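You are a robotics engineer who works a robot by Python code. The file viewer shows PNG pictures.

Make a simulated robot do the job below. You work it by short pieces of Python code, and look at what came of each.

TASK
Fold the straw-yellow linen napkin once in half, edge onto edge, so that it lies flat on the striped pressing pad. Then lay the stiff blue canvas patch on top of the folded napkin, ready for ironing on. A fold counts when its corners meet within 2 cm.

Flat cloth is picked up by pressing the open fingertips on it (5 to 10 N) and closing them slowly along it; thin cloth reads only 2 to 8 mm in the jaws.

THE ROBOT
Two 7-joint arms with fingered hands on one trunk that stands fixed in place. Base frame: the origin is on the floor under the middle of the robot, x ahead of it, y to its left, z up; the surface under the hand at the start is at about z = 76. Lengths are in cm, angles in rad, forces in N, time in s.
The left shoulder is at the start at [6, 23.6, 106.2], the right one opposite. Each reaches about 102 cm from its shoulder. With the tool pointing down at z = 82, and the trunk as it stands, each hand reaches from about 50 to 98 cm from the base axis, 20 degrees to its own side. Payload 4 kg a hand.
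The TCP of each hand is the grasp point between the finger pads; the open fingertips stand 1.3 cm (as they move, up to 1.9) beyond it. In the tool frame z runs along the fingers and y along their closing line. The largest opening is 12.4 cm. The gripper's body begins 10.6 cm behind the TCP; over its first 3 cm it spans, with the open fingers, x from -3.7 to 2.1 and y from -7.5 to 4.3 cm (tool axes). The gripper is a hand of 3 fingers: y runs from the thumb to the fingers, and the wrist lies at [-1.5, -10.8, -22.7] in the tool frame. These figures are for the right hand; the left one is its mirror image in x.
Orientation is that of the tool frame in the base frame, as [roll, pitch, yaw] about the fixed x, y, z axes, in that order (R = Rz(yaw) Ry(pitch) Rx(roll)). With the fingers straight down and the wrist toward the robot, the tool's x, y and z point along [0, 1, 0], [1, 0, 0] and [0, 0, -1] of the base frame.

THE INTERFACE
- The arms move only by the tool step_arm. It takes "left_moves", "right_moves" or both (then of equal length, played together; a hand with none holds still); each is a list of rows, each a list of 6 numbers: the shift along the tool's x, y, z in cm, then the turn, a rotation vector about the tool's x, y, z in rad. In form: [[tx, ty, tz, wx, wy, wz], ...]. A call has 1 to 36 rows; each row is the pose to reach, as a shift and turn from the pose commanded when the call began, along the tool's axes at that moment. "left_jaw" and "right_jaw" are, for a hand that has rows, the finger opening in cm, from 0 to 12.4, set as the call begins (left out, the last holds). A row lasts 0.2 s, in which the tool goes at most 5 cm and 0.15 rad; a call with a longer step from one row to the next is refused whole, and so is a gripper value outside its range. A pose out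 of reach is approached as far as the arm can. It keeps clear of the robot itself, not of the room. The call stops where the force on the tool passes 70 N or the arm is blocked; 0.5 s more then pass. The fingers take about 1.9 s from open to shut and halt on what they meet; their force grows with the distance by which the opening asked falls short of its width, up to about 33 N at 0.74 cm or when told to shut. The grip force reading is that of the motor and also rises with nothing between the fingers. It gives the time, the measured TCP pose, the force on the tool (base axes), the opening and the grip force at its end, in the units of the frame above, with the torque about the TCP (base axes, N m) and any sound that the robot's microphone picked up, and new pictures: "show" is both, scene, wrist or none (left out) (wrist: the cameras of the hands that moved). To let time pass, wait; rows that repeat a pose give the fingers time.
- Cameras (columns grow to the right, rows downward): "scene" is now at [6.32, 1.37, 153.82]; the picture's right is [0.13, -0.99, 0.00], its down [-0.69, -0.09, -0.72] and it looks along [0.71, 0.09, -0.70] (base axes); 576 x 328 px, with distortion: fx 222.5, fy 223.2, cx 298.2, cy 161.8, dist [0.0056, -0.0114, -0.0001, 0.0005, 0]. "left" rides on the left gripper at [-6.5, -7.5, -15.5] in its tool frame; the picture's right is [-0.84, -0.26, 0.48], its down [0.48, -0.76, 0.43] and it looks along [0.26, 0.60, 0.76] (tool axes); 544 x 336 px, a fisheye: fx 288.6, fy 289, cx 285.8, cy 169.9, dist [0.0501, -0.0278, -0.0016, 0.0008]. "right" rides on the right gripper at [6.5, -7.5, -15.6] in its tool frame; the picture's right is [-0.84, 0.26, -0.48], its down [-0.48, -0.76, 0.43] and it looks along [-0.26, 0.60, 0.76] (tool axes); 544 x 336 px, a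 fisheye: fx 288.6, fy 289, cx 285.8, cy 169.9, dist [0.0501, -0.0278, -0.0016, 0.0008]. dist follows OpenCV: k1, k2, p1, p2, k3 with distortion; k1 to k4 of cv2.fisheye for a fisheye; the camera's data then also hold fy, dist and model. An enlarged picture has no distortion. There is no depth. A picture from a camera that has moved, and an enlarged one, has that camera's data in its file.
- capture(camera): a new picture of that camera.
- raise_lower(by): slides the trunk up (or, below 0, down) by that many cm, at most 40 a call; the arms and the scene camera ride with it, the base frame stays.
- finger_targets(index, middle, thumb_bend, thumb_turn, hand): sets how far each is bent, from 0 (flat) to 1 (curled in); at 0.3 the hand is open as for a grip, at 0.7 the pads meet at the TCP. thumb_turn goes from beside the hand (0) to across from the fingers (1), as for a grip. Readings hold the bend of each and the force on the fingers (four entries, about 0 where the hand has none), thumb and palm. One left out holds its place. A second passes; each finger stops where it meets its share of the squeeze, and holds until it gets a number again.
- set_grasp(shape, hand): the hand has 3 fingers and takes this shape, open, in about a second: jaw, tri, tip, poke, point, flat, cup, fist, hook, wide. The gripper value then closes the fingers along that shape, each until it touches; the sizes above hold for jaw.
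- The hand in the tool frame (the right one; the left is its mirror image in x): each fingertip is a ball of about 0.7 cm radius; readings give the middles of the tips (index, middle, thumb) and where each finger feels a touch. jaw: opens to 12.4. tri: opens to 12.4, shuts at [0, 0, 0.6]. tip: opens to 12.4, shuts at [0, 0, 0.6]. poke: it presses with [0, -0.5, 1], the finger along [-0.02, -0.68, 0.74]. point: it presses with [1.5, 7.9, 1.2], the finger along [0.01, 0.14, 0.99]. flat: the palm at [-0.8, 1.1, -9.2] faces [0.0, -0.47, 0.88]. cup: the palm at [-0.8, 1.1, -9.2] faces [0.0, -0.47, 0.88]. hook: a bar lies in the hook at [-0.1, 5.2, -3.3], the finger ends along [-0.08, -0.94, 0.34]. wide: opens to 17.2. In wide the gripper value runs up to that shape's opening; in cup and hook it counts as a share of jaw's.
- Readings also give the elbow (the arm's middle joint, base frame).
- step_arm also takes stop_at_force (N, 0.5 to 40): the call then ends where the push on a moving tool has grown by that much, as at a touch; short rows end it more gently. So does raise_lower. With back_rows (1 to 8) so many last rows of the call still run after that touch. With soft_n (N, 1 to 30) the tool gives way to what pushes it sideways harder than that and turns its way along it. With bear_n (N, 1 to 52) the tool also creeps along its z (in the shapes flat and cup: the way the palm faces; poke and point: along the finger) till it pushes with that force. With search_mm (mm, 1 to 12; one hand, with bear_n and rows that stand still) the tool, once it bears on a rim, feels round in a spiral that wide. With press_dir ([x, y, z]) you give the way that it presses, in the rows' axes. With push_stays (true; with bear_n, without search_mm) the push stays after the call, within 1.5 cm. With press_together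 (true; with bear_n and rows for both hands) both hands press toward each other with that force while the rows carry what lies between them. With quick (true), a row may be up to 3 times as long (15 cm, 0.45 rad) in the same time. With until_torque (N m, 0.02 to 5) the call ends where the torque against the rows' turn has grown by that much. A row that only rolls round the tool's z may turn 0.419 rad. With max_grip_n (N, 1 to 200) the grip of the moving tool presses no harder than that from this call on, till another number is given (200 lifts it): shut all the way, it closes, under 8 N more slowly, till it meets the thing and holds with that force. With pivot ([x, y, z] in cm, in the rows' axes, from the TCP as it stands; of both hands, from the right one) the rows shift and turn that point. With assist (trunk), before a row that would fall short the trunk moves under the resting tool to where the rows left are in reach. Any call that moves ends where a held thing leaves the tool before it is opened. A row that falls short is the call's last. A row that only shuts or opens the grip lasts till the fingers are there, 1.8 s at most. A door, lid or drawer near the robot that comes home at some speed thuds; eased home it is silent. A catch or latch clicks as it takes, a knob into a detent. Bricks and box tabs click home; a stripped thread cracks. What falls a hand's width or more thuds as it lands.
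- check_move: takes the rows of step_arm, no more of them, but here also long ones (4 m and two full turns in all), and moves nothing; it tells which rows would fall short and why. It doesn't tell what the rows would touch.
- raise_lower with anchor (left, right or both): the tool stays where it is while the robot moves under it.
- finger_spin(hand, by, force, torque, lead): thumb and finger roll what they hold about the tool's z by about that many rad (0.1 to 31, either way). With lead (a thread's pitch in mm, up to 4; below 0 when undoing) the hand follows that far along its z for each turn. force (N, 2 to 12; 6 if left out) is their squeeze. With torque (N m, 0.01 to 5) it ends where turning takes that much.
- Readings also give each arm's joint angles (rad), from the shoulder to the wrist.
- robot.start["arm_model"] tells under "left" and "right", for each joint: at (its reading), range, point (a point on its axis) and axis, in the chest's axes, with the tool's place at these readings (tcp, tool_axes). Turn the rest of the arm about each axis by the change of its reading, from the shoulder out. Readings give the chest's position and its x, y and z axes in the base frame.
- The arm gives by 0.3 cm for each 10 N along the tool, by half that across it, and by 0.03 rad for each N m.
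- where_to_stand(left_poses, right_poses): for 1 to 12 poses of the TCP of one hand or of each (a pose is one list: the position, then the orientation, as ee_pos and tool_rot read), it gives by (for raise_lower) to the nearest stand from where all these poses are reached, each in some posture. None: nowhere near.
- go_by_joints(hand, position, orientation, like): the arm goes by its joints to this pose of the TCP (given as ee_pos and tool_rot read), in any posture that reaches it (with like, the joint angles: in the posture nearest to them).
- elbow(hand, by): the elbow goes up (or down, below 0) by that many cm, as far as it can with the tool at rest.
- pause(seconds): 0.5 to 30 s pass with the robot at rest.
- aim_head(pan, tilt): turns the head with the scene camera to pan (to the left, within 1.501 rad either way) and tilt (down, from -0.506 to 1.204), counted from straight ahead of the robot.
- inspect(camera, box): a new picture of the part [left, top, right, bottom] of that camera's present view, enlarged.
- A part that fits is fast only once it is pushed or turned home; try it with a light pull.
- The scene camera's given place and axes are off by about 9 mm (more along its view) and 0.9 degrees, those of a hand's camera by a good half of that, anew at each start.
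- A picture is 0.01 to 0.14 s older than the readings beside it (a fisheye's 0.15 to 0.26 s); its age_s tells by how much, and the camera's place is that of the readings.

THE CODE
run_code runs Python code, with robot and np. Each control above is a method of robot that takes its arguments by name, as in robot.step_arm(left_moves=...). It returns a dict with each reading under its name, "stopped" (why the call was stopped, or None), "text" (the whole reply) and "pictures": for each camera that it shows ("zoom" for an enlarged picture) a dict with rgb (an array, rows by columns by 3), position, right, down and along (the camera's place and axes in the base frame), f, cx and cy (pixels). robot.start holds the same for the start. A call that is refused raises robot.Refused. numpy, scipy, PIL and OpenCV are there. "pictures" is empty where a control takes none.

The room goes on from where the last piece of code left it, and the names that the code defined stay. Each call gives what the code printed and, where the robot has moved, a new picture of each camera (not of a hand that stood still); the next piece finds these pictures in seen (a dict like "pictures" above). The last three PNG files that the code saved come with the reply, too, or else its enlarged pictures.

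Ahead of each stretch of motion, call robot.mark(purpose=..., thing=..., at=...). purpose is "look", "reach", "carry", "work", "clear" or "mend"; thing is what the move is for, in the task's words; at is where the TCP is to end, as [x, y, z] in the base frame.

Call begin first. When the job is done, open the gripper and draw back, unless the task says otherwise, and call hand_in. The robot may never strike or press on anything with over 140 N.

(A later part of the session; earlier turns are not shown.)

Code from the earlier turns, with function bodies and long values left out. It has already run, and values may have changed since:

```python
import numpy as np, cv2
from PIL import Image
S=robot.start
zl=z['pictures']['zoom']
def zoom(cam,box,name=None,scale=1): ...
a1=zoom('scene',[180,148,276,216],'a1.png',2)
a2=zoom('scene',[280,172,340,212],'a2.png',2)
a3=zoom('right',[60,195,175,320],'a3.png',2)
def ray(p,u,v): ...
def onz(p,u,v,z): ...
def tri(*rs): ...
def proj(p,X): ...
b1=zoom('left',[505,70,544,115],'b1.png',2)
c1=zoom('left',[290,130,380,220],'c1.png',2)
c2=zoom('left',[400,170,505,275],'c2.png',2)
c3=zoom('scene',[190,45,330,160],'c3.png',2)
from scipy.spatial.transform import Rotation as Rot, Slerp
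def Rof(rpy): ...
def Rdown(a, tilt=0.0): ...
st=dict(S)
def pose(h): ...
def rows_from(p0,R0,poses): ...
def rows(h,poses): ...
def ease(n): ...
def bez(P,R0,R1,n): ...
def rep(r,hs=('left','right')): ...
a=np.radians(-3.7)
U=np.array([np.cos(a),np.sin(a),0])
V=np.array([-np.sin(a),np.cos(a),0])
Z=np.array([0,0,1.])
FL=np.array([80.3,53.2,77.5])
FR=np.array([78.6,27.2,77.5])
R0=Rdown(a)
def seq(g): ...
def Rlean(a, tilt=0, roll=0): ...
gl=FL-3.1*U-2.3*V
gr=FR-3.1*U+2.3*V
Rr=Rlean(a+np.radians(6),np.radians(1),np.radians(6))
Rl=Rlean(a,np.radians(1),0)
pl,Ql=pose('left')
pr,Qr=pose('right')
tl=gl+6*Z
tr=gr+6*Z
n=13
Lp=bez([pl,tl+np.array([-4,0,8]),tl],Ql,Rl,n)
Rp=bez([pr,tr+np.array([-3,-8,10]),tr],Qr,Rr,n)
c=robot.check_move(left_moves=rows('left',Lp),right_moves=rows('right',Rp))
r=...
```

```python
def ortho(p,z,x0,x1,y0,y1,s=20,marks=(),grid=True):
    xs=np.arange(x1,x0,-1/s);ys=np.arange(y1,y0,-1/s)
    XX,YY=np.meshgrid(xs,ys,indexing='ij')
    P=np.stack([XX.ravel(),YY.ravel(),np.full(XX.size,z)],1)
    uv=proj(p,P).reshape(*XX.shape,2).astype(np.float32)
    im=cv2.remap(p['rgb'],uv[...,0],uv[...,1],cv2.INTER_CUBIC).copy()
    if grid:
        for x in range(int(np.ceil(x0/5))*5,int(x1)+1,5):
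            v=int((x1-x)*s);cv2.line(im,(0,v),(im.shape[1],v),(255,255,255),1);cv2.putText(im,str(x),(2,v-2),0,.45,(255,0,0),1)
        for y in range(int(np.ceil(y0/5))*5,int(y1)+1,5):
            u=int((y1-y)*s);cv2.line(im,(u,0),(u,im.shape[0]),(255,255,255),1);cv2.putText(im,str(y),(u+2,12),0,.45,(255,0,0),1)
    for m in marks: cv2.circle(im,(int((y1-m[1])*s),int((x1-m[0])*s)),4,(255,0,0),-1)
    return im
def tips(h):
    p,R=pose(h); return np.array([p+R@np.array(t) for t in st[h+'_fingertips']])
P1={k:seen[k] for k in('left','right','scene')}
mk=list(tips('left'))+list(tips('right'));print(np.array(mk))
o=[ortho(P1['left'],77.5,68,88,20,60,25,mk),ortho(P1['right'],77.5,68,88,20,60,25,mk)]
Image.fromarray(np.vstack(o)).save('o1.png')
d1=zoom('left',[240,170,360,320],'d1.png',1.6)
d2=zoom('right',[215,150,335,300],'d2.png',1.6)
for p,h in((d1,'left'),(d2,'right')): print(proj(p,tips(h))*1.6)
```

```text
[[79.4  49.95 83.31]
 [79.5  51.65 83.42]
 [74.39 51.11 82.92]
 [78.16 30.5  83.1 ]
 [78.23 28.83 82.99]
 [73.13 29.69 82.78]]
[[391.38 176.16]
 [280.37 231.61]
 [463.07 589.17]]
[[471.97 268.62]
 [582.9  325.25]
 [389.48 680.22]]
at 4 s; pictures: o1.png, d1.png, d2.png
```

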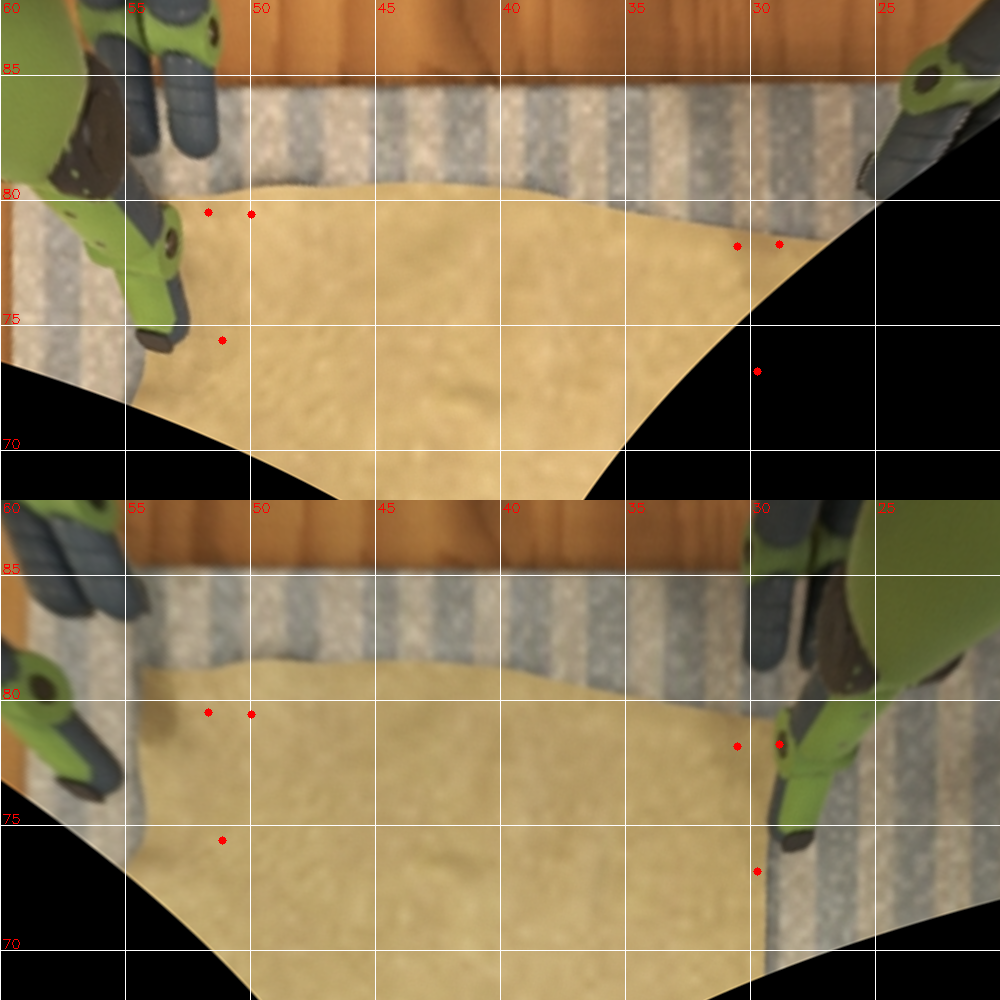

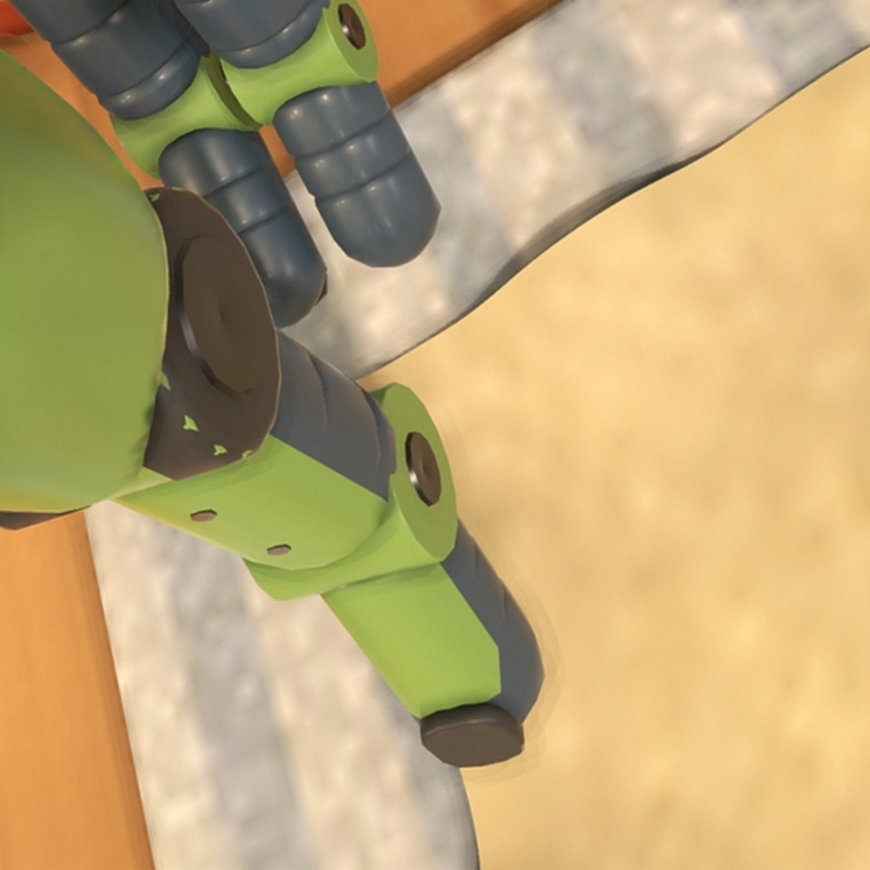

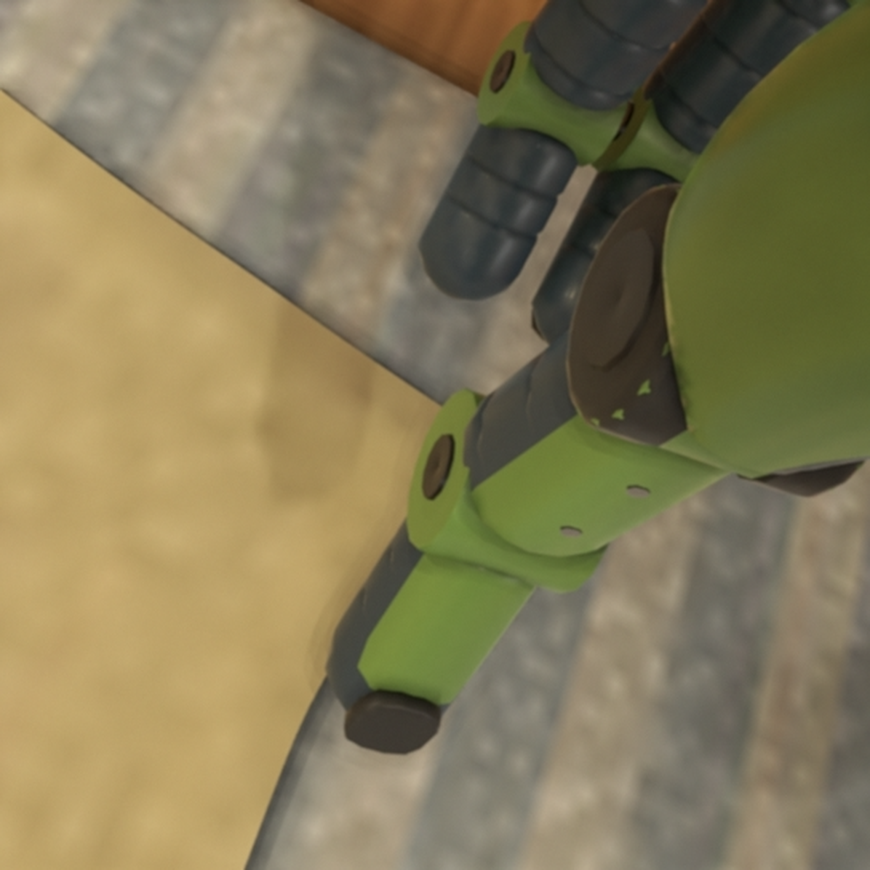

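```python
P0=S['pictures']
e0=zoom('scene',[170,120,300,225])
o=[ortho(zl,77.5,48,88,20,62,12),ortho(a1,77.5,48,88,20,62,12)]
Image.fromarray(np.hstack(o)).resize((1512,720)).save('o1.png')
e1=zoom('right',[0,10,130,140],'e1.png',1.6)
e2=zoom('left',[370,0,544,130],'e2.png',1.6)
print(proj(e1,tips('left'))*1.6, proj(e2,tips('right'))*1.6)
```

```text
[[593.58 502.95]
 [521.51 458.34]
 [317.16 603.93]] [[ 631.15  494.85]
 [ 716.87  443.49]
 [1002.55  616.1 ]]
at 4 s; pictures: o1.png, e1.png, e2.png
```

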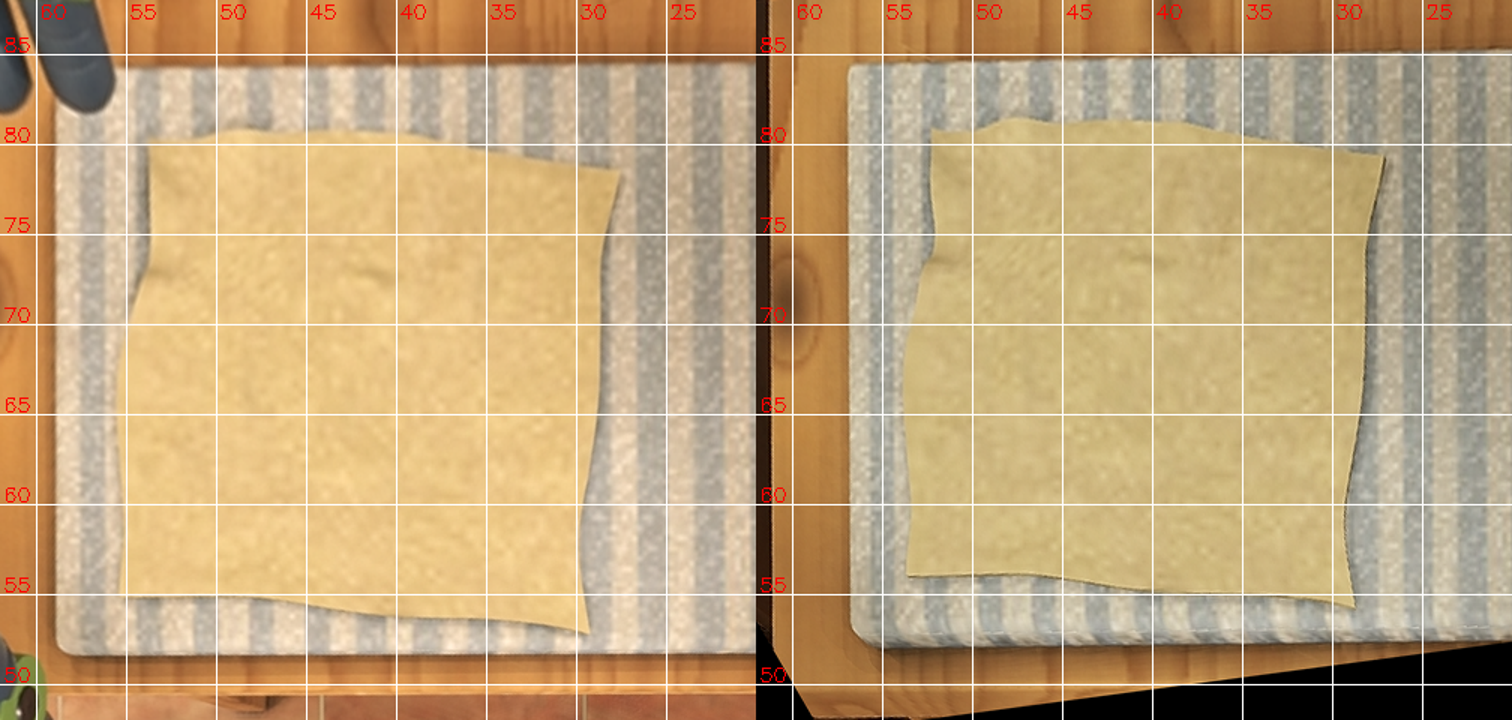

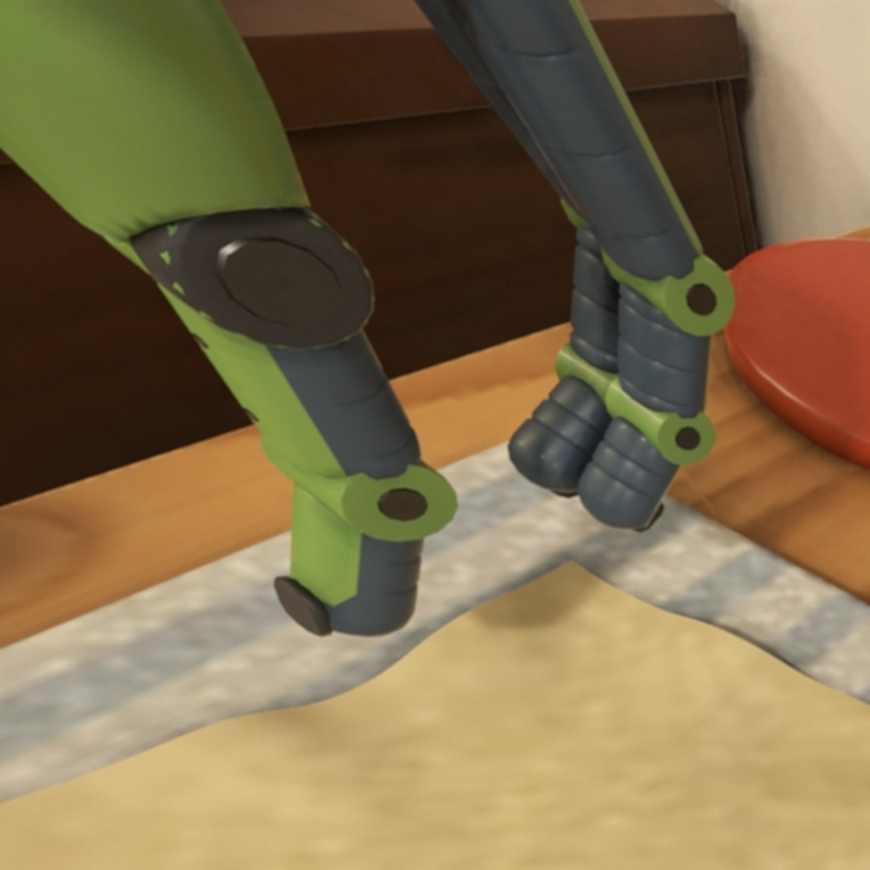

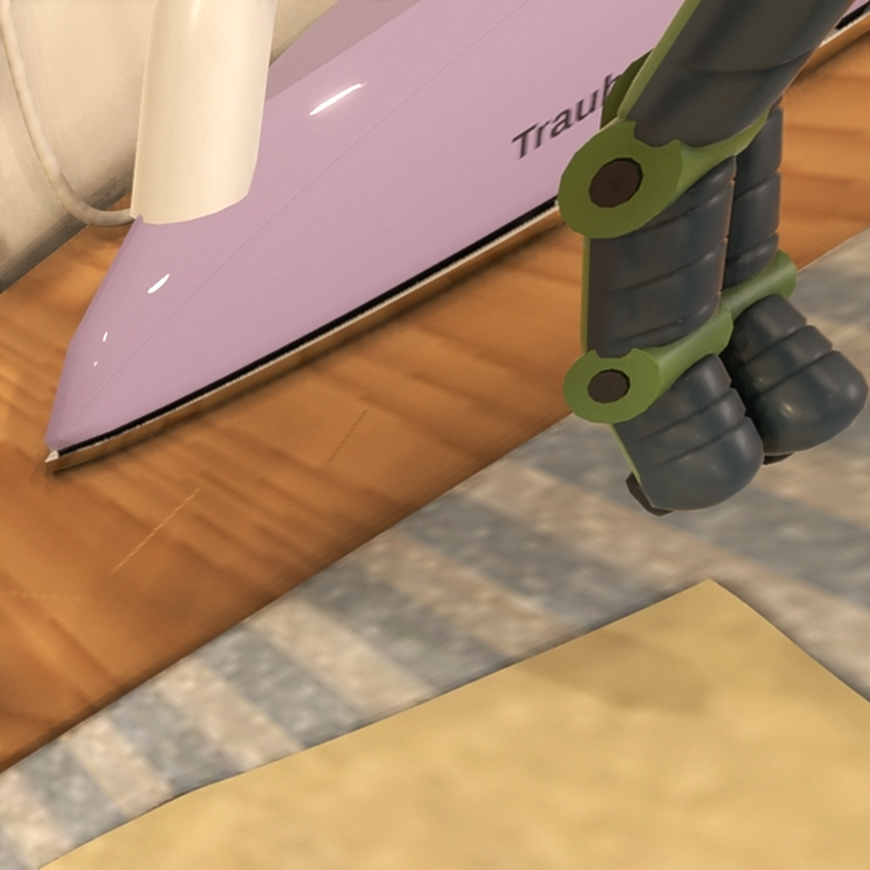

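```python
from scipy.optimize import least_squares
OBS={'FL':[('scene',a1,464/2,106/2),('left',c1,86/2,421/2),('right',e1,571/1.6,561/1.6)],
'FR':[('scene',a1,934/2,172/2),('left',zl,220,142),('left',e2,711/1.6,579/1.6)],
'NR':[('scene',a1,754/2,590/2),('left',c2,934/2,562/2)],
'NL':[('scene',a1,212/2,491/2),('left',zl,105,387)],
'pFL':[('scene',a2,392/2,194/2),('right',a3,584/2,142/2),('left',b1,351/2,600/2)],
'pFR':[('scene',a2,680/2,196/2),('right',a3,989/2,274/2),('left',b1,1031/2,166/2)],
'pNR':[('scene',a2,694/2,492/2),('right',a3,745/2,804/2)],
'pNL':[('scene',a2,385/2,491/2),('right',a3,224/2,692/2),('left',zl,503,158)],
'iron':[('scene',c3,600/2,552/2),('left',e2,46/1.6,459/1.6),('left',zl,127,96),('right',P1['right'],286,89)]}
tL,tR=tips('left'),tips('right')
KN=[('left',d1,380/1.6,208/1.6,tL[0]),('left',d1,485/1.6,685/1.6,tL[2]),('right',d2,478/1.6,240/1.6,tR[0]),('right',d2,388/1.6,680/1.6,tR[2]),
('right',e1,622/1.6,484/1.6,tL[0]),('right',e1,552/1.6,452/1.6,tL[1]),('right',e1,368/1.6,590/1.6,tL[2]),('left',e2,700/1.6,450/1.6,tR[0]),('left',e2,808/1.6,395/1.6,tR[1])]
CAL={c:np.zeros(6) for c in('scene','left','right')}
def fix(c,p,x=None):
    x=CAL[c] if x is None else x
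    M=np.stack([p['right'],p['down'],p['along']],1)
    M2=M@Rot.from_rotvec(x[3:]).as_matrix()
    q=dict(p);q['position']=np.array(p['position'])+M@x[:3];q['right'],q['down'],q['along']=M2.T
    return q
def ba():
    names=list(OBS)
    X0=np.array([tri(*[ray(p,u,v) for c,p,u,v in OBS[n]])[0] for n in names])
    def res(w):
        C={c:w[6*i:6*i+6] for i,c in enumerate(CAL)};X=w[18:].reshape(-1,3);e=[]
        for c in C:
            s=1 if c=='scene' else .55
            e+=list(C[c][:3]/(s*np.array([.5,.5,.8])))+list(C[c][3:]/(s*.009))
        for n,x in zip(names,X):
            for c,p,u,v in OBS[n]:
                o,d=ray(fix(c,p,C[c]),u,v);e+=list(np.cross(x-o,d)/(.15 if c=='scene' else .12))
        for c,p,u,v,x in KN:
            o,d=ray(fix(c,p,C[c]),u,v);e+=list(np.cross(x-o,d)/.25)
        zz=[x[2] for n,x in zip(names,X) if n in('pFL','pFR','pNL','pNR')];e+=list((np.array(zz)-np.mean(zz))/.05)
        zz=[x[2] for n,x in zip(names,X) if n in('FL','FR','NL','NR')];e+=list((np.array(zz)-np.mean(zz))/.2)
        return np.array(e)
    s=least_squares(res,np.r_[np.zeros(18),X0.ravel()])
    for i,c in enumerate(CAL): CAL[c]=s.x[6*i:6*i+6];print(c,CAL[c][:3],np.degrees(CAL[c][3:]))
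    print('rms',np.sqrt(np.mean(s.fun**2)))
    return dict(zip(names,s.x[18:].reshape(-1,3)))
PT=ba()
for k,v in PT.items():print(k,v)
zc=np.mean([PT[k][2] for k in('FL','FR','NL','NR')])
o=[ortho(fix('left',P1['left']),zc,68,88,20,60,25,mk),ortho(fix('right',P1['right']),zc,68,88,20,60,25,mk)]
Image.fromarray(np.vstack(o)).save('o1.png')
```

```text
scene [-0.48  0.13 -0.41] [-0.08 -0.49  0.64]
left [ 0.16 -0.07  1.29] [ 0.15 -0.28  0.05]
right [-0.08  0.25 -0.45] [ 0.18  0.02 -0.71]
rms 0.6229856039584031
FL [80.21 53.66 78.11]
FR [78.32 28.21 78.02]
NR [53.5  30.03 78.03]
NL [55.54 55.14 78.05]
pFL [71.06 11.12 75.76]
pFR [71.98  3.16 75.76]
pNR [62.05  2.04 75.76]
pNL [61.17  9.99 75.77]
iron [98.26 33.69 76.18]
at 4 s; pictures: o1.png
```

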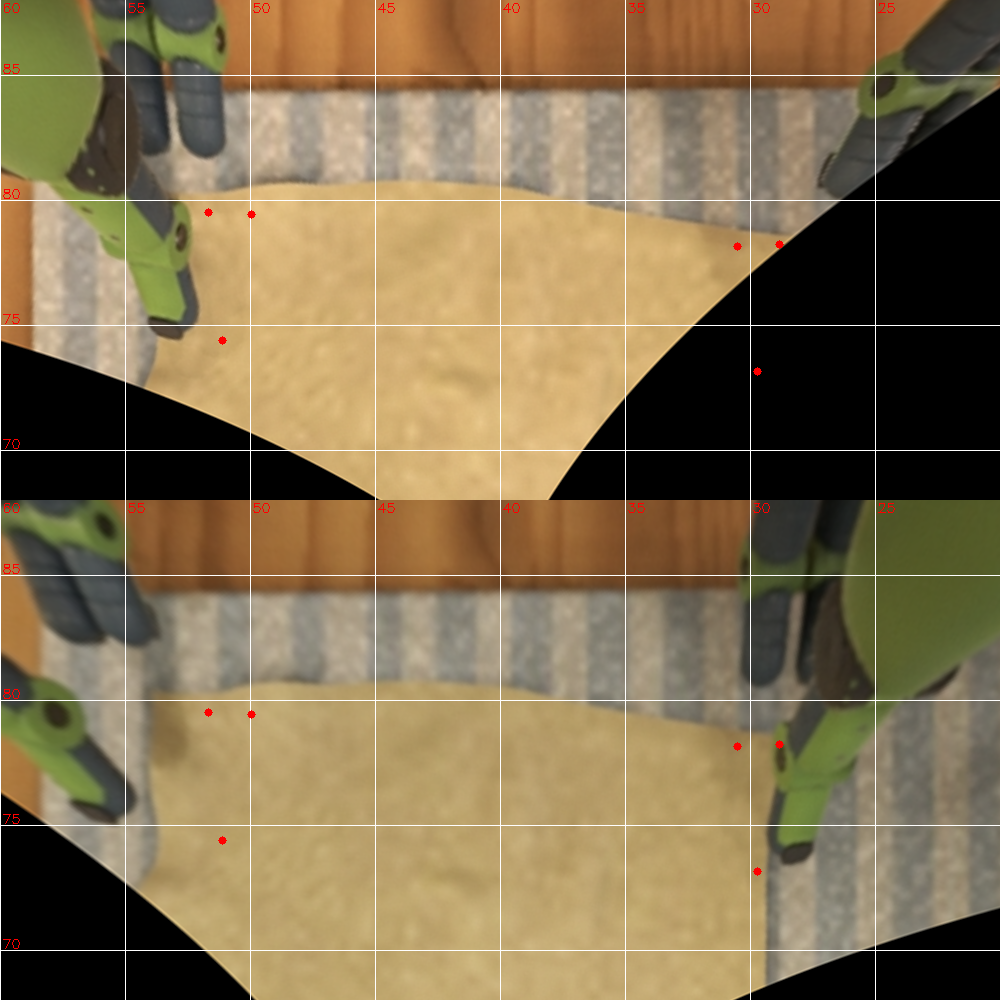

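```python
gl=np.array([77.05,51.3,78.05]);gr=np.array([75.7,31.2,78.05])
for yaw,tl_,rl in [(6,-2.5,6),(6,-2.5,8),(10,-2.5,6),(10,-2.5,8),(14,-2.5,7),(14,-2.5,9),(18,-2.5,6)]:
    Rr=Rlean(a+np.radians(yaw),np.radians(tl_),np.radians(rl))
    w=gr+1.4*Z+Rr@np.array([-1.5,-10.8,-22.7])
    r=robot.check_move(right_moves=rows('right',[(gr+3*Z,Rr),(gr+0.8*Z,Rr)]))
    tp=np.array([Rr@np.array(t) for t in st['right_fingertips']])
    print(yaw,tl_,rl,round(np.linalg.norm(w-[6.1,-23.5,106.1]),1),tp[:,2],r['text'].split('\n')[0])
p,R=pose('right');print(np.linalg.norm(p+R@np.array([-1.5,-10.8,-22.7])-[6.1,-23.5,106.1]))
```

```text
6 -2.5 6 78.4 [-0.59 -0.7  -0.63] right hand would fall short: row 1, 2 (row 1: the arm is stretched; short by 1.1 cm and 0.017 rad; no clear posture reaches the last pose from here; it does with the tool turned by [0.384, -0.349, -0.052] rad about the base axes; with assist the robot looks for a place from which the rows are in reach)
6 -2.5 8 77.9 [-0.56 -0.73 -0.62] right hand would fall short: row 1, 2 (row 1: the arm is stretched; short by 0.7 cm and 0.017 rad; no clear posture reaches the last pose from here; it does with the tool turned by [0.384, -0.349, -0.07] rad about the base axes; with assist the robot looks for a place from which the rows are in reach)
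10 -2.5 6 78.2 [-0.59 -0.7  -0.63] right hand would fall short: row 1, 2 (row 1: the arm is stretched; short by 1.0 cm and 0.035 rad; no clear posture reaches the last pose from here; it does with the tool turned by [0.401, -0.332, -0.052] rad about the base axes; with assist the robot looks for a place from which the rows are in reach)
10 -2.5 8 77.8 [-0.56 -0.73 -0.62] right hand would fall short: row 1, 2 (row 1: the arm is stretched; short by 0.4 cm and 0.017 rad; no clear posture reaches the last pose from here; it does with the tool turned by [0.401, -0.314, -0.07] rad about the base axes; with assist the robot looks for a place from which the rows are in reach)
14 -2.5 7 77.9 [-0.58 -0.72 -0.62] right hand would fall short: row 1, 2 (row 1: the arm is stretched; short by 0.6 cm and 0.035 rad; no clear posture reaches the last pose from here; it does with the tool turned by [0.436, -0.297, -0.052] rad about the base axes; with assist the robot looks for a place from which the rows are in reach)
14 -2.5 9 77.6 [-0.55 -0.75 -0.62] every row is in reach
18 -2.5 6 78.1 [-0.59 -0.7  -0.63] right hand would fall short: row 1, 2 (row 1: the arm is stretched; short by 0.7 cm and 0.052 rad; no clear posture reaches the last pose from here; it does with the tool turned by [0.454, -0.262, -0.052] rad about the base axes; with assist the robot looks for a place from which the rows are in reach)
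76.33025669105416
at 4 s; pictures: scene
```

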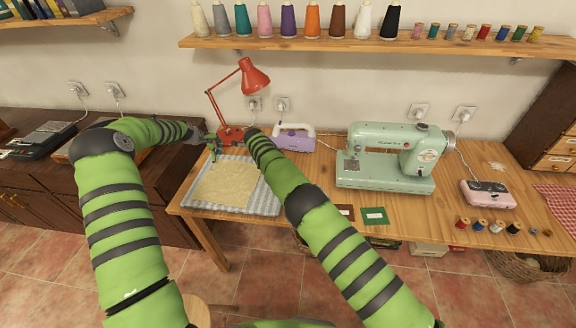

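```python
gr=np.array([75.5,31.0,78.05])
for yaw,tl_,rl in [(6,-1.5,9),(8,-1.5,9),(8,-1.5,10),(6,-1,10)]:
    Rr=Rlean(a+np.radians(yaw),np.radians(tl_),np.radians(rl))
    w=gr+1.4*Z+Rr@np.array([-1.5,-10.8,-22.7])
    r=robot.check_move(right_moves=rows('right',[(gr+3*Z,Rr),(gr+0.5*Z,Rr)]))
    tp=np.array([gr+Rr@np.array(t) for t in st['right_fingertips']])
    print(yaw,tl_,rl,round(np.linalg.norm(w-[6.1,-23.5,106.1]),1),tp.ravel(),r['text'].split('\n')[0][:90])
Rl=Rlean(a,np.radians(-3.6),np.radians(-1.5))
print(np.array([gl+Rl@np.array(t) for t in st['left_fingertips']]))
```

```text
6 -1.5 9 77.1 [77.97 31.92 77.55 78.05 30.26 77.34 72.94 31.09 77.39] every row is in reach
8 -1.5 9 77.1 [77.94 32.   77.55 78.07 30.35 77.34 72.93 31.   77.39] every row is in reach
8 -1.5 10 76.9 [77.94 32.01 77.56 78.07 30.36 77.33 72.93 31.01 77.39] every row is in reach
6 -1 10 76.8 [77.97 31.92 77.58 78.05 30.27 77.35 72.94 31.11 77.37] every row is in reach
[[79.45 50.29 77.39]
 [79.57 51.98 77.44]
 [74.43 51.46 77.38]]
at 4 s; pictures: scene
```

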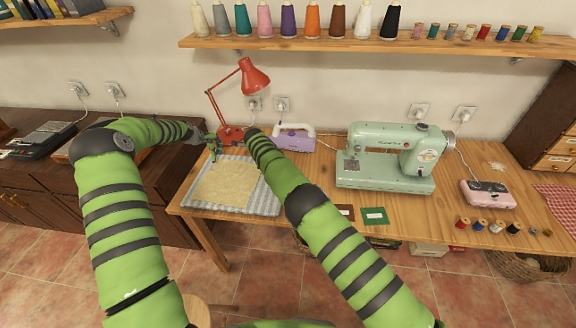

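```python
Rr=Rlean(a+np.radians(6),np.radians(-1.5),np.radians(9))
def down(h,g,R):
    p,Q=pose(h)
    zs_=[81.0,80.6,80.2,79.9,79.65,79.45,79.25,79.05,78.85]
    return bez([p,[g[0],g[1],82.5],[g[0],g[1],81.4]],Q,R,5)+[(np.array([g[0],g[1],z]),R) for z in zs_]
robot.mark(purpose='reach',thing='straw-yellow linen napkin',at=[77.05,51.3,79.4])
r=robot.step_arm(left_moves=rows('left',down('left',gl,Rl)),right_moves=rows('right',down('right',gr,Rr)),stop_at_force=4)
rep(r);print(tips('left'),tips('right'));print(r['text'][:300])
f1=zoom('left',[240,170,360,320],'f1.png',1.4)
f2=zoom('right',[215,150,335,300],'f2.png',1.4)
```

```text
t 7.4 stopped stopped in row 14 (right hand): the force on the tool changed by as much as was asked; the commanded pose now lies on the row's line, as far along as the tool got
left ee_pos=[77.23, 51.4, 79.65] tool_rot=[-3.083, 0.025, 1.504] ft_force=[-0.3, 0.0, 2.6] finger_gap=3.57 grasp_force=0.0 finger forces=[0.0, 0.1, 0.1, 0.0, 0.0, 0.0] fingertips=[[-0.84, 2.5, 0.53], [0.86, 2.5, 0.43], [0.01, -2.58, 0.83]]
right ee_pos=[75.5, 31.19, 79.64] tool_rot=[-3.117, -0.161, 1.612] ft_force=[0.6, -0.1, 1.4] finger_gap=3.58 grasp_force=0.1 finger forces=[0.0, 0.0, 0.0, 0.0, 0.1, 0.0] fingertips=[[0.73, 2.52, 0.56], [-0.9, 2.53, 0.4], [0.09, -2.54, 0.75]]
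[[79.63 50.38 79.  ]
 [79.75 52.08 79.05]
 [74.61 51.57 78.97]] [[77.97 32.11 79.14]
 [78.05 30.48 79.04]
 [72.94 31.28 78.98]]
t: 7.4
left_ee_pos: [77.23, 51.4, 79.65]
left_tool_rot: [-3.083, 0.025, 1.504]
left_ft_force: [-0.3, 0.0, 2.6]
left_ft_torque: [0.04, -0.06, -0.01]
left_finger_gap: 3.57
left_grasp_force: 0.0
left_shape: jaw
left_bend: [0.59, 0.59, 0.58, 1.0]
left_finger forces: [0.0, 0.1, 0.1, 0.0, 0.0, 0.0]
left_f
at 7 s; pictures: scene, right, left, f1.png, f2.png
```

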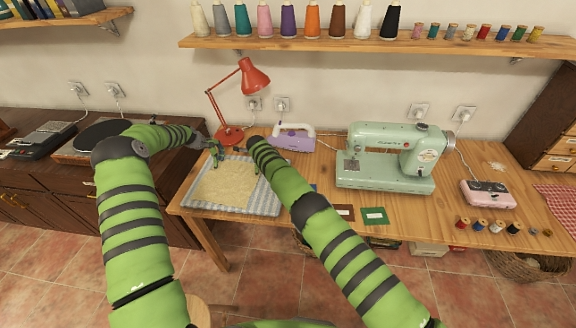

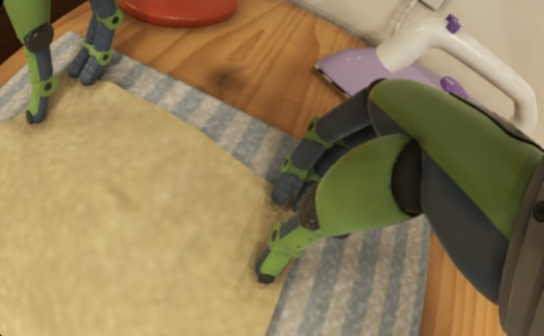

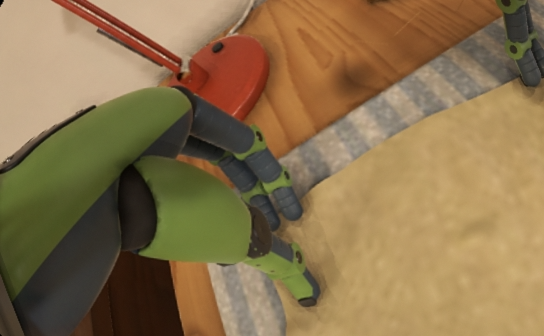

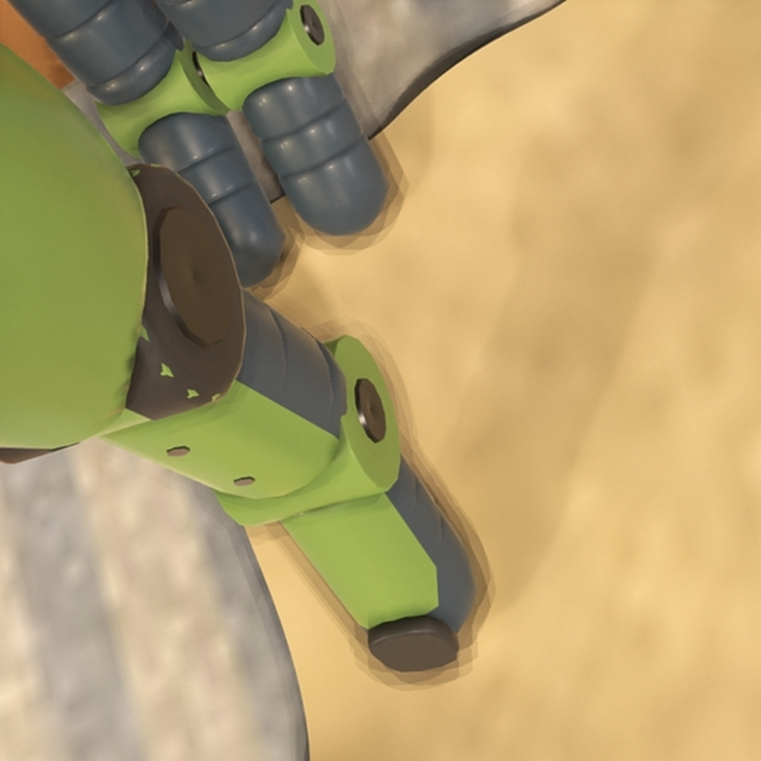

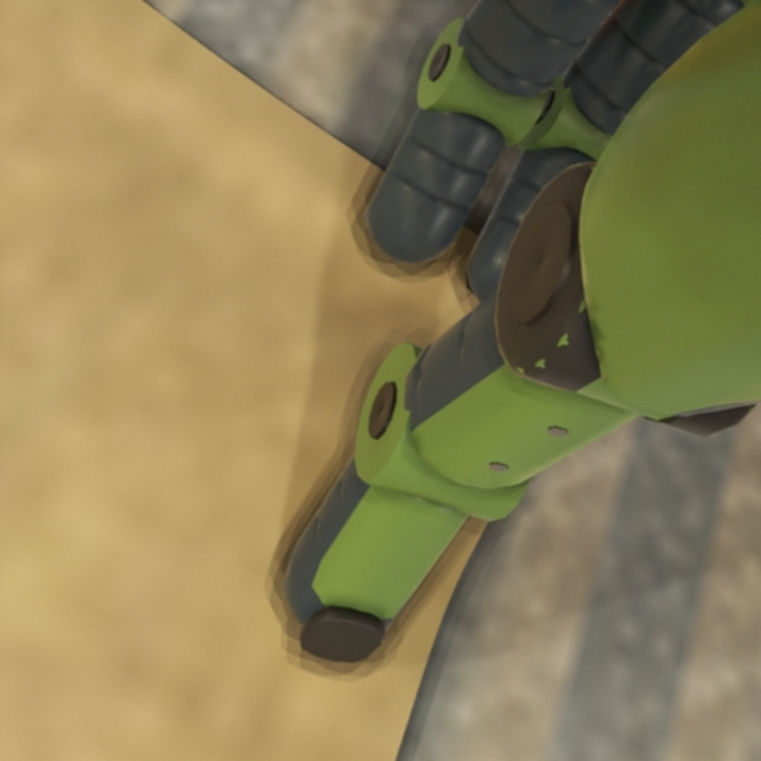

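```python
still=lambda n:[[0.0]*6]*n
robot.mark(purpose='reach',thing='straw-yellow linen napkin',at=[77.2,51.4,79.5])
r=robot.step_arm(left_moves=still(3),right_moves=still(3),bear_n=7)
rep(r)
r=robot.step_arm(left_moves=still(6),right_moves=still(6),bear_n=7,left_jaw=0,right_jaw=0,max_grip_n=7.5)
rep(r);print(r['text'][:300])
f1=zoom('left',[240,170,360,320],'f1.png',1.4)
f2=zoom('right',[215,150,335,300],'f2.png',1.4)
f3=zoom('right',[0,20,160,160],'f3.png',1.4)
```

```text
t 8.2 stopped None
left ee_pos=[77.19, 51.39, 79.63] tool_rot=[-3.088, 0.022, 1.505] ft_force=[0.3, 0.3, 5.3] finger_gap=3.61 grasp_force=0.0 finger forces=[0.0, 0.0, 0.1, 0.0, 0.0, 0.1] fingertips=[[-0.84, 2.5, 0.53], [0.86, 2.5, 0.43], [0.01, -2.58, 0.83]]
right ee_pos=[75.54, 31.22, 79.62] tool_rot=[-3.119, -0.161, 1.614] ft_force=[-0.4, -1.7, 5.8] finger_gap=3.59 grasp_force=0.0 finger forces=[0.1, 0.4, 0.0, 0.0, 0.1, 0.0] fingertips=[[0.73, 2.52, 0.56], [-0.9, 2.54, 0.5], [0.0, -2.68, 0.82]]
t 10.1 stopped None
left ee_pos=[77.04, 51.16, 79.57] tool_rot=[-3.08, 0.024, 1.506] ft_force=[0.1, 0.2, 6.6] finger_gap=0.75 grasp_force=6.8 finger forces=[0.1, 0.0, 0.0, 0.1, 0.3, 0.1] fingertips=[[-0.81, 0.09, 0.47], [0.92, 0.01, 0.49], [0.05, -2.18, 0.78]]
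right ee_pos=[75.48, 31.24, 79.6] tool_rot=[-3.114, -0.163, 1.612] ft_force=[-0.5, 0.0, 7.6] finger_gap=0.57 grasp_force=7.3 finger forces=[0.0, 0.0, 0.0, 0.0, 0.2, 0.0] fingertips=[[0.83, 0.01, 0.59], [-0.96, -0.03, 0.53], [0.02, -2.11, 0.85]]
t: 10.1
left_ee_pos: [77.04, 51.16, 79.57]
left_tool_rot: [-3.08, 0.024, 1.506]
left_ft_force: [0.1, 0.2, 6.6]
left_mean force: [-0.26, -0.48, 6.64]
left_ft_torque: [0.01, 0.15, 0.05]
left_finger_gap: 0.75
left_grasp_force: 6.8
left_shape: jaw
left_bend: [0.71, 0.71, 0.61, 1.0]
left_finger forces: [
at 11 s; pictures: scene, right, left, f1.png, f2.png, f3.png
```

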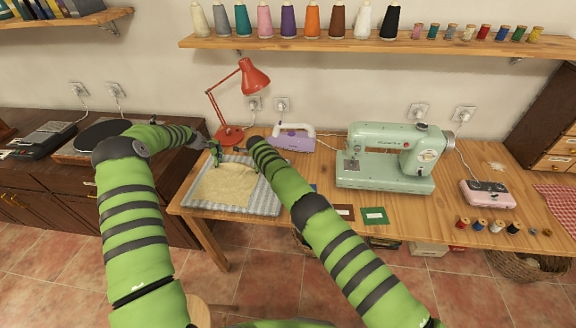

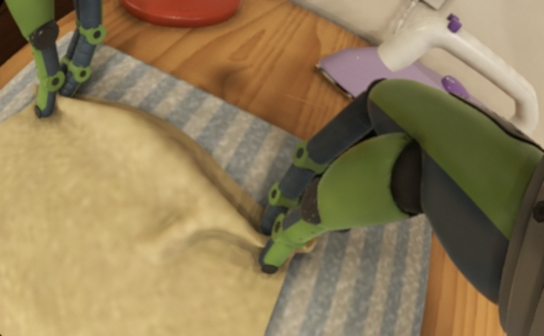

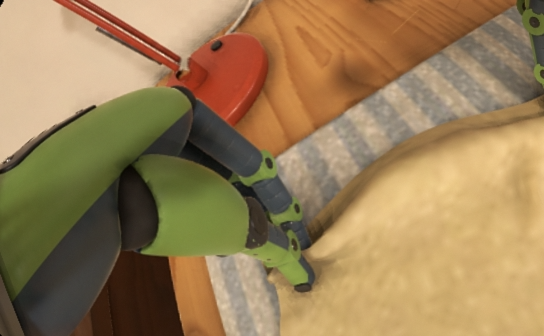

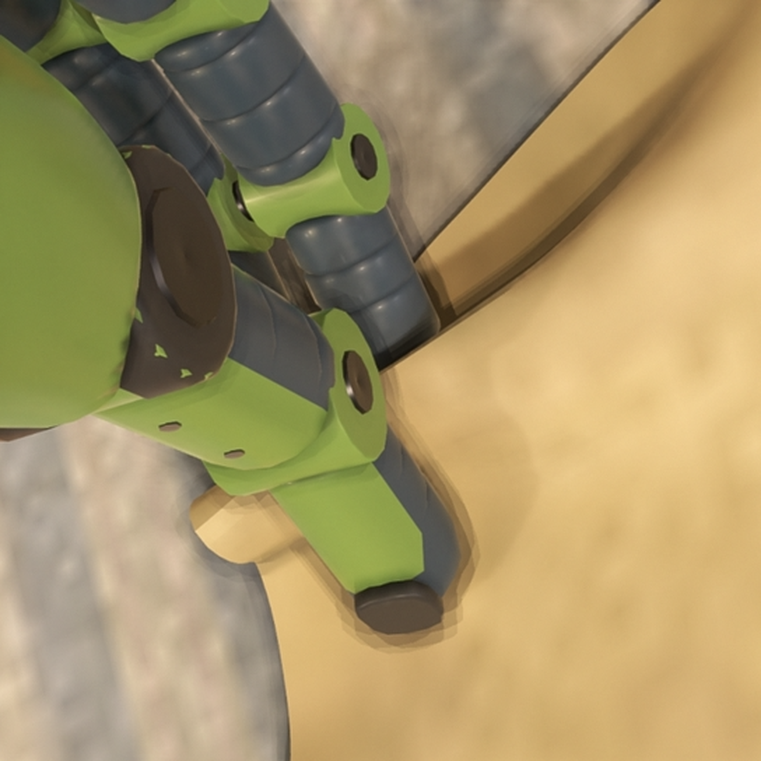

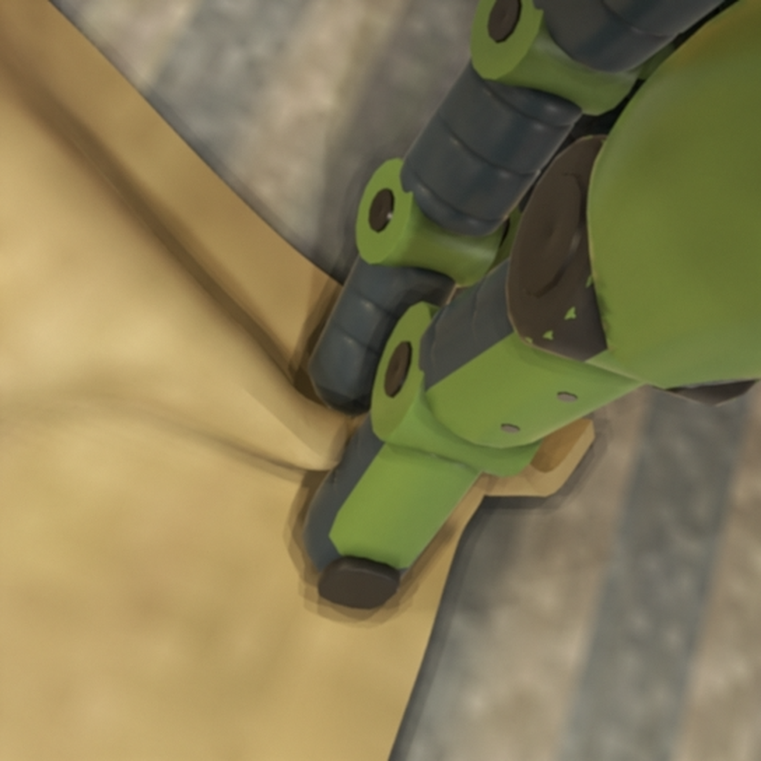

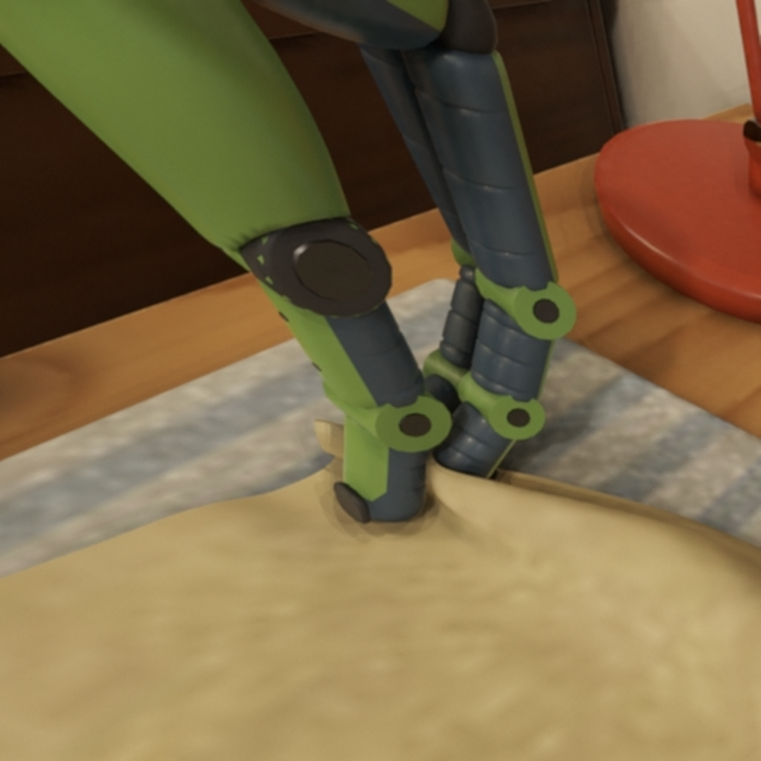

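```python
G0={h:pose(h) for h in('left','right')}
PIN=np.array([0,-0.6,0.6])
def foldpose(h,ds,dh,tilt,dv=0):
    p,R=G0[h]; q=p+R@PIN
    R2=Rot.from_rotvec(-np.radians(tilt)*V).as_matrix()@R
    return q-ds*U+dh*Z+dv*V-R2@PIN,R2
way1=[(0.05,0.6,0),(0.3,1.5,1),(0.8,2.5,3),(1.5,3.5,5),(2.4,4.5,8),(3.5,5.3,11),(4.7,5.9,14),(6.0,6.3,17),(7.2,6.4,20)]
way2=[(9,6,25),(12,4.5,30),(14.5,2.2,35)]
c=robot.check_move(**{h+'_moves':rows(h,[foldpose(h,*w) for w in way1+way2]) for h in G0});print(c['text'])
if 'short' not in c['text']:
    robot.mark(purpose='work',thing='straw-yellow linen napkin',at=[float(v) for v in foldpose('left',*way2[-1])[0]])
    r=robot.step_arm(**{h+'_moves':rows(h,[foldpose(h,*w) for w in way1]) for h in G0},left_jaw=0,right_jaw=0,max_grip_n=15)
    rep(r)
    f1=zoom('scene',[180,148,276,216],'f1.png',2)
```

```text
left hand would fall short: row 11 (row 11: the arm would meet the other arm; short by 2.4 cm and 0.07 rad; another posture of the arm reaches the last pose; with assist the robot looks for a place from which the rows are in reach)
left fingertips at the last pose, as now bent (base frame): [[62.2, 51.7, 81.4], [62.3, 53.3, 81.4], [61.1, 52.4, 80.1]]
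right fingertips at the last pose, as now bent (base frame): [[60.6, 32.9, 81.2], [60.9, 31.2, 81.2], [59.6, 32.0, 80.0]]
at 11 s; pictures: scene
```

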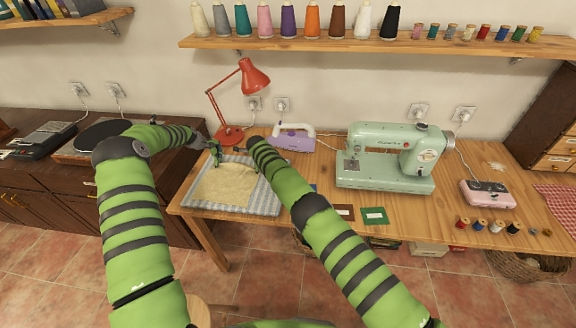

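```python
def foldpose(h,ds,dh,tilt,dv=0):
    p,R=G0[h]; q=p+R@PIN
    lean=np.radians(-5*min(1,tilt/20)) if h=='left' else 0
    R2=Rot.from_rotvec(-np.radians(tilt)*V).as_matrix()@Rot.from_rotvec(lean*U).as_matrix()@R
    return q-ds*U+dh*Z+dv*V-R2@PIN,R2
way2=[(8.5,6.2,23),(9.8,5.8,26),(11,5.2,29),(12.1,4.5,31),(13.1,3.7,33),(13.9,2.9,35),(14.5,2.2,35)]
c=robot.check_move(**{h+'_moves':rows(h,[foldpose(h,*w) for w in way1+way2]) for h in G0});print(c['text'])
if 'short' not in c['text']:
    robot.mark(purpose='work',thing='straw-yellow linen napkin',at=[float(v) for v in foldpose('left',*way2[-1])[0]])
    r=robot.step_arm(**{h+'_moves':rows(h,[foldpose(h,*w) for w in way1]) for h in G0},left_jaw=0,right_jaw=0,max_grip_n=15)
    rep(r)
    f1=zoom('scene',[180,148,276,216],'f1.png',2)
```

```text
left hand would fall short: row 12 (row 12: the arm would meet the other arm; short by 0.8 cm and 0.035 rad; another posture of the arm reaches the last pose; with assist the robot looks for a place from which the rows are in reach)
left fingertips at the last pose, as now bent (base frame): [[62.1, 51.7, 81.5], [62.3, 53.3, 81.3], [61.1, 52.4, 80.1]]
right fingertips at the last pose, as now bent (base frame): [[60.6, 32.9, 81.2], [60.9, 31.2, 81.2], [59.6, 32.0, 80.0]]
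at 11 s; pictures: scene
```

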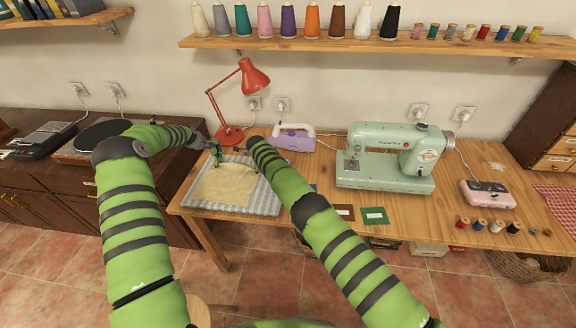

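```python
print(st['left_joint angles'],st['left_elbow'],st['right_joint angles'],st['right_elbow'])
def foldpose(h,ds,dh,tilt,dv=0,lean=0,yaw=0,k=1):
    p,R=G0[h]; q=p+R@PIN; f=min(1,tilt/25)
    R2=Rot.from_rotvec(np.radians(yaw*f)*Z).as_matrix()@Rot.from_rotvec(-np.radians(tilt*k)*V).as_matrix()@Rot.from_rotvec(np.radians(lean*f)*U).as_matrix()@R
    return q-ds*U+dh*Z+dv*V-R2@PIN,R2
def chk(**kw): return [l[:150] for l in robot.check_move(**kw)['text'].split('\n') if 'fingertips' not in l]
W=way1+way2
print('L only',chk(left_moves=rows('left',[foldpose('left',*w) for w in W])))
print('R only',chk(right_moves=rows('right',[foldpose('right',*w) for w in W])))
for k,ll,ly,rl,ry in [(1,0,0,0,0),(.6,0,0,0,0),(.3,0,0,0,0),(1,-10,0,0,0),(1,0,-10,0,0),(1,0,10,0,0),(1,0,0,0,10),(1,0,0,0,-10),(1,-8,-8,4,8)]:
    print(k,ll,ly,rl,ry,chk(left_moves=rows('left',[foldpose('left',*w,lean=ll,yaw=ly,k=k) for w in W]),right_moves=rows('right',[foldpose('right',*w,lean=rl,yaw=ry,k=k) for w in W])))
```

```text
[0.463, 0.908, 0.03, 1.15, 0.014, 0.443, -0.627] [36.23, 45.05, 121.39] [-0.754, 1.691, -0.62, 0.38, 0.068, 0.749, 0.789] [35.91, 2.62, 107.28]
L only ['every row is in reach']
R only ['every row is in reach']
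1 0 0 0 0 ['left hand would fall short: row 12 (row 12: the arm would meet the other arm; short by 0.8 cm and 0.035 rad; another posture of the arm reaches the la']
0.6 0 0 0 0 ['every row is in reach']
0.3 0 0 0 0 ['every row is in reach']
1 -10 0 0 0 ['left hand would fall short: row 12 (row 12: the arm would meet the other arm; short by 0.8 cm and 0.035 rad; another posture of the arm reaches the la']
1 0 -10 0 0 ['left hand would fall short: row 12 (row 12: the arm would meet the other arm; short by 0.8 cm and 0.035 rad; another posture of the arm reaches the la']
1 0 10 0 0 ['left hand would fall short: row 12 (row 12: the arm would meet the other arm; short by 0.8 cm and 0.035 rad; another posture of the arm reaches the la']
1 0 0 0 10 ['every row is in reach']
1 0 0 0 -10 ['left hand would fall short: row 11 (row 11: the arm would meet the other arm; short by 0.8 cm and 0.035 rad; another posture of the arm reaches the la']
1 -8 -8 4 8 ['every row is in reach']
at 11 s; pictures: scene
```

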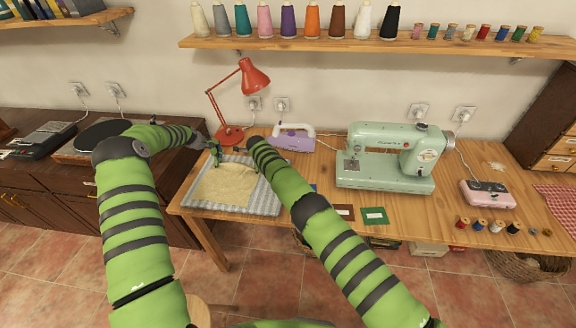

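```python
KW={'left':dict(),'right':dict(yaw=8)}
mv=lambda way:{h+'_moves':rows(h,[foldpose(h,*w,**KW[h]) for w in way]) for h in G0}
c=chk(**mv(W));print(c)
if 'short' in c[0]:
    KW['right']['yaw']=10;c=chk(**mv(W));print(c)
if 'short' not in c[0]:
    robot.mark(purpose='work',thing='straw-yellow linen napkin',at=[float(v) for v in foldpose('left',*way2[-1])[0]])
    r=robot.step_arm(**mv(way1),left_jaw=0,right_jaw=0,max_grip_n=15)
    rep(r);print(st['left_joint angles'],st['left_elbow'],st['right_joint angles'],st['right_elbow'])
    f1=zoom('scene',[180,148,276,216],'f1.png',2)
```

```text
['left hand would fall short: row 13 (row 13: the arm would meet the other arm; short by 0.7 cm and 0.017 rad; another posture of the arm reaches the la']
['every row is in reach']
t 14.1 stopped None
left ee_pos=[69.63, 51.76, 85.8] tool_rot=[2.857, 0.027, 1.494] ft_force=[0.6, -0.4, -0.7] finger_gap=0.14 grasp_force=15.2 finger forces=[0.0, 0.1, 0.0, 0.0, 0.0, 0.0] fingertips=[[-0.75, -0.07, 0.51], [0.95, -0.12, 0.51], [0.13, -1.5, 0.82]]
right ee_pos=[68.16, 31.56, 85.81] tool_rot=[2.818, -0.116, 1.797] ft_force=[-0.5, -0.5, -1.2] finger_gap=0.03 grasp_force=14.8 finger forces=[0.0, 0.1, 0.1, 0.0, 0.0, 0.0] fingertips=[[0.65, -0.19, 0.6], [-0.98, -0.07, 0.36], [-0.06, -1.41, 0.79]]
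[1.061, 0.693, 0.693, 1.709, 0.04, -0.01, -0.97] [21.61, 54.88, 125.02] [-1.239, 1.445, -0.85, 1.3, 0.028, 0.051, 0.915] [21.53, 10.18, 121.06]
at 14 s; pictures: scene, right, left, f1.png
```

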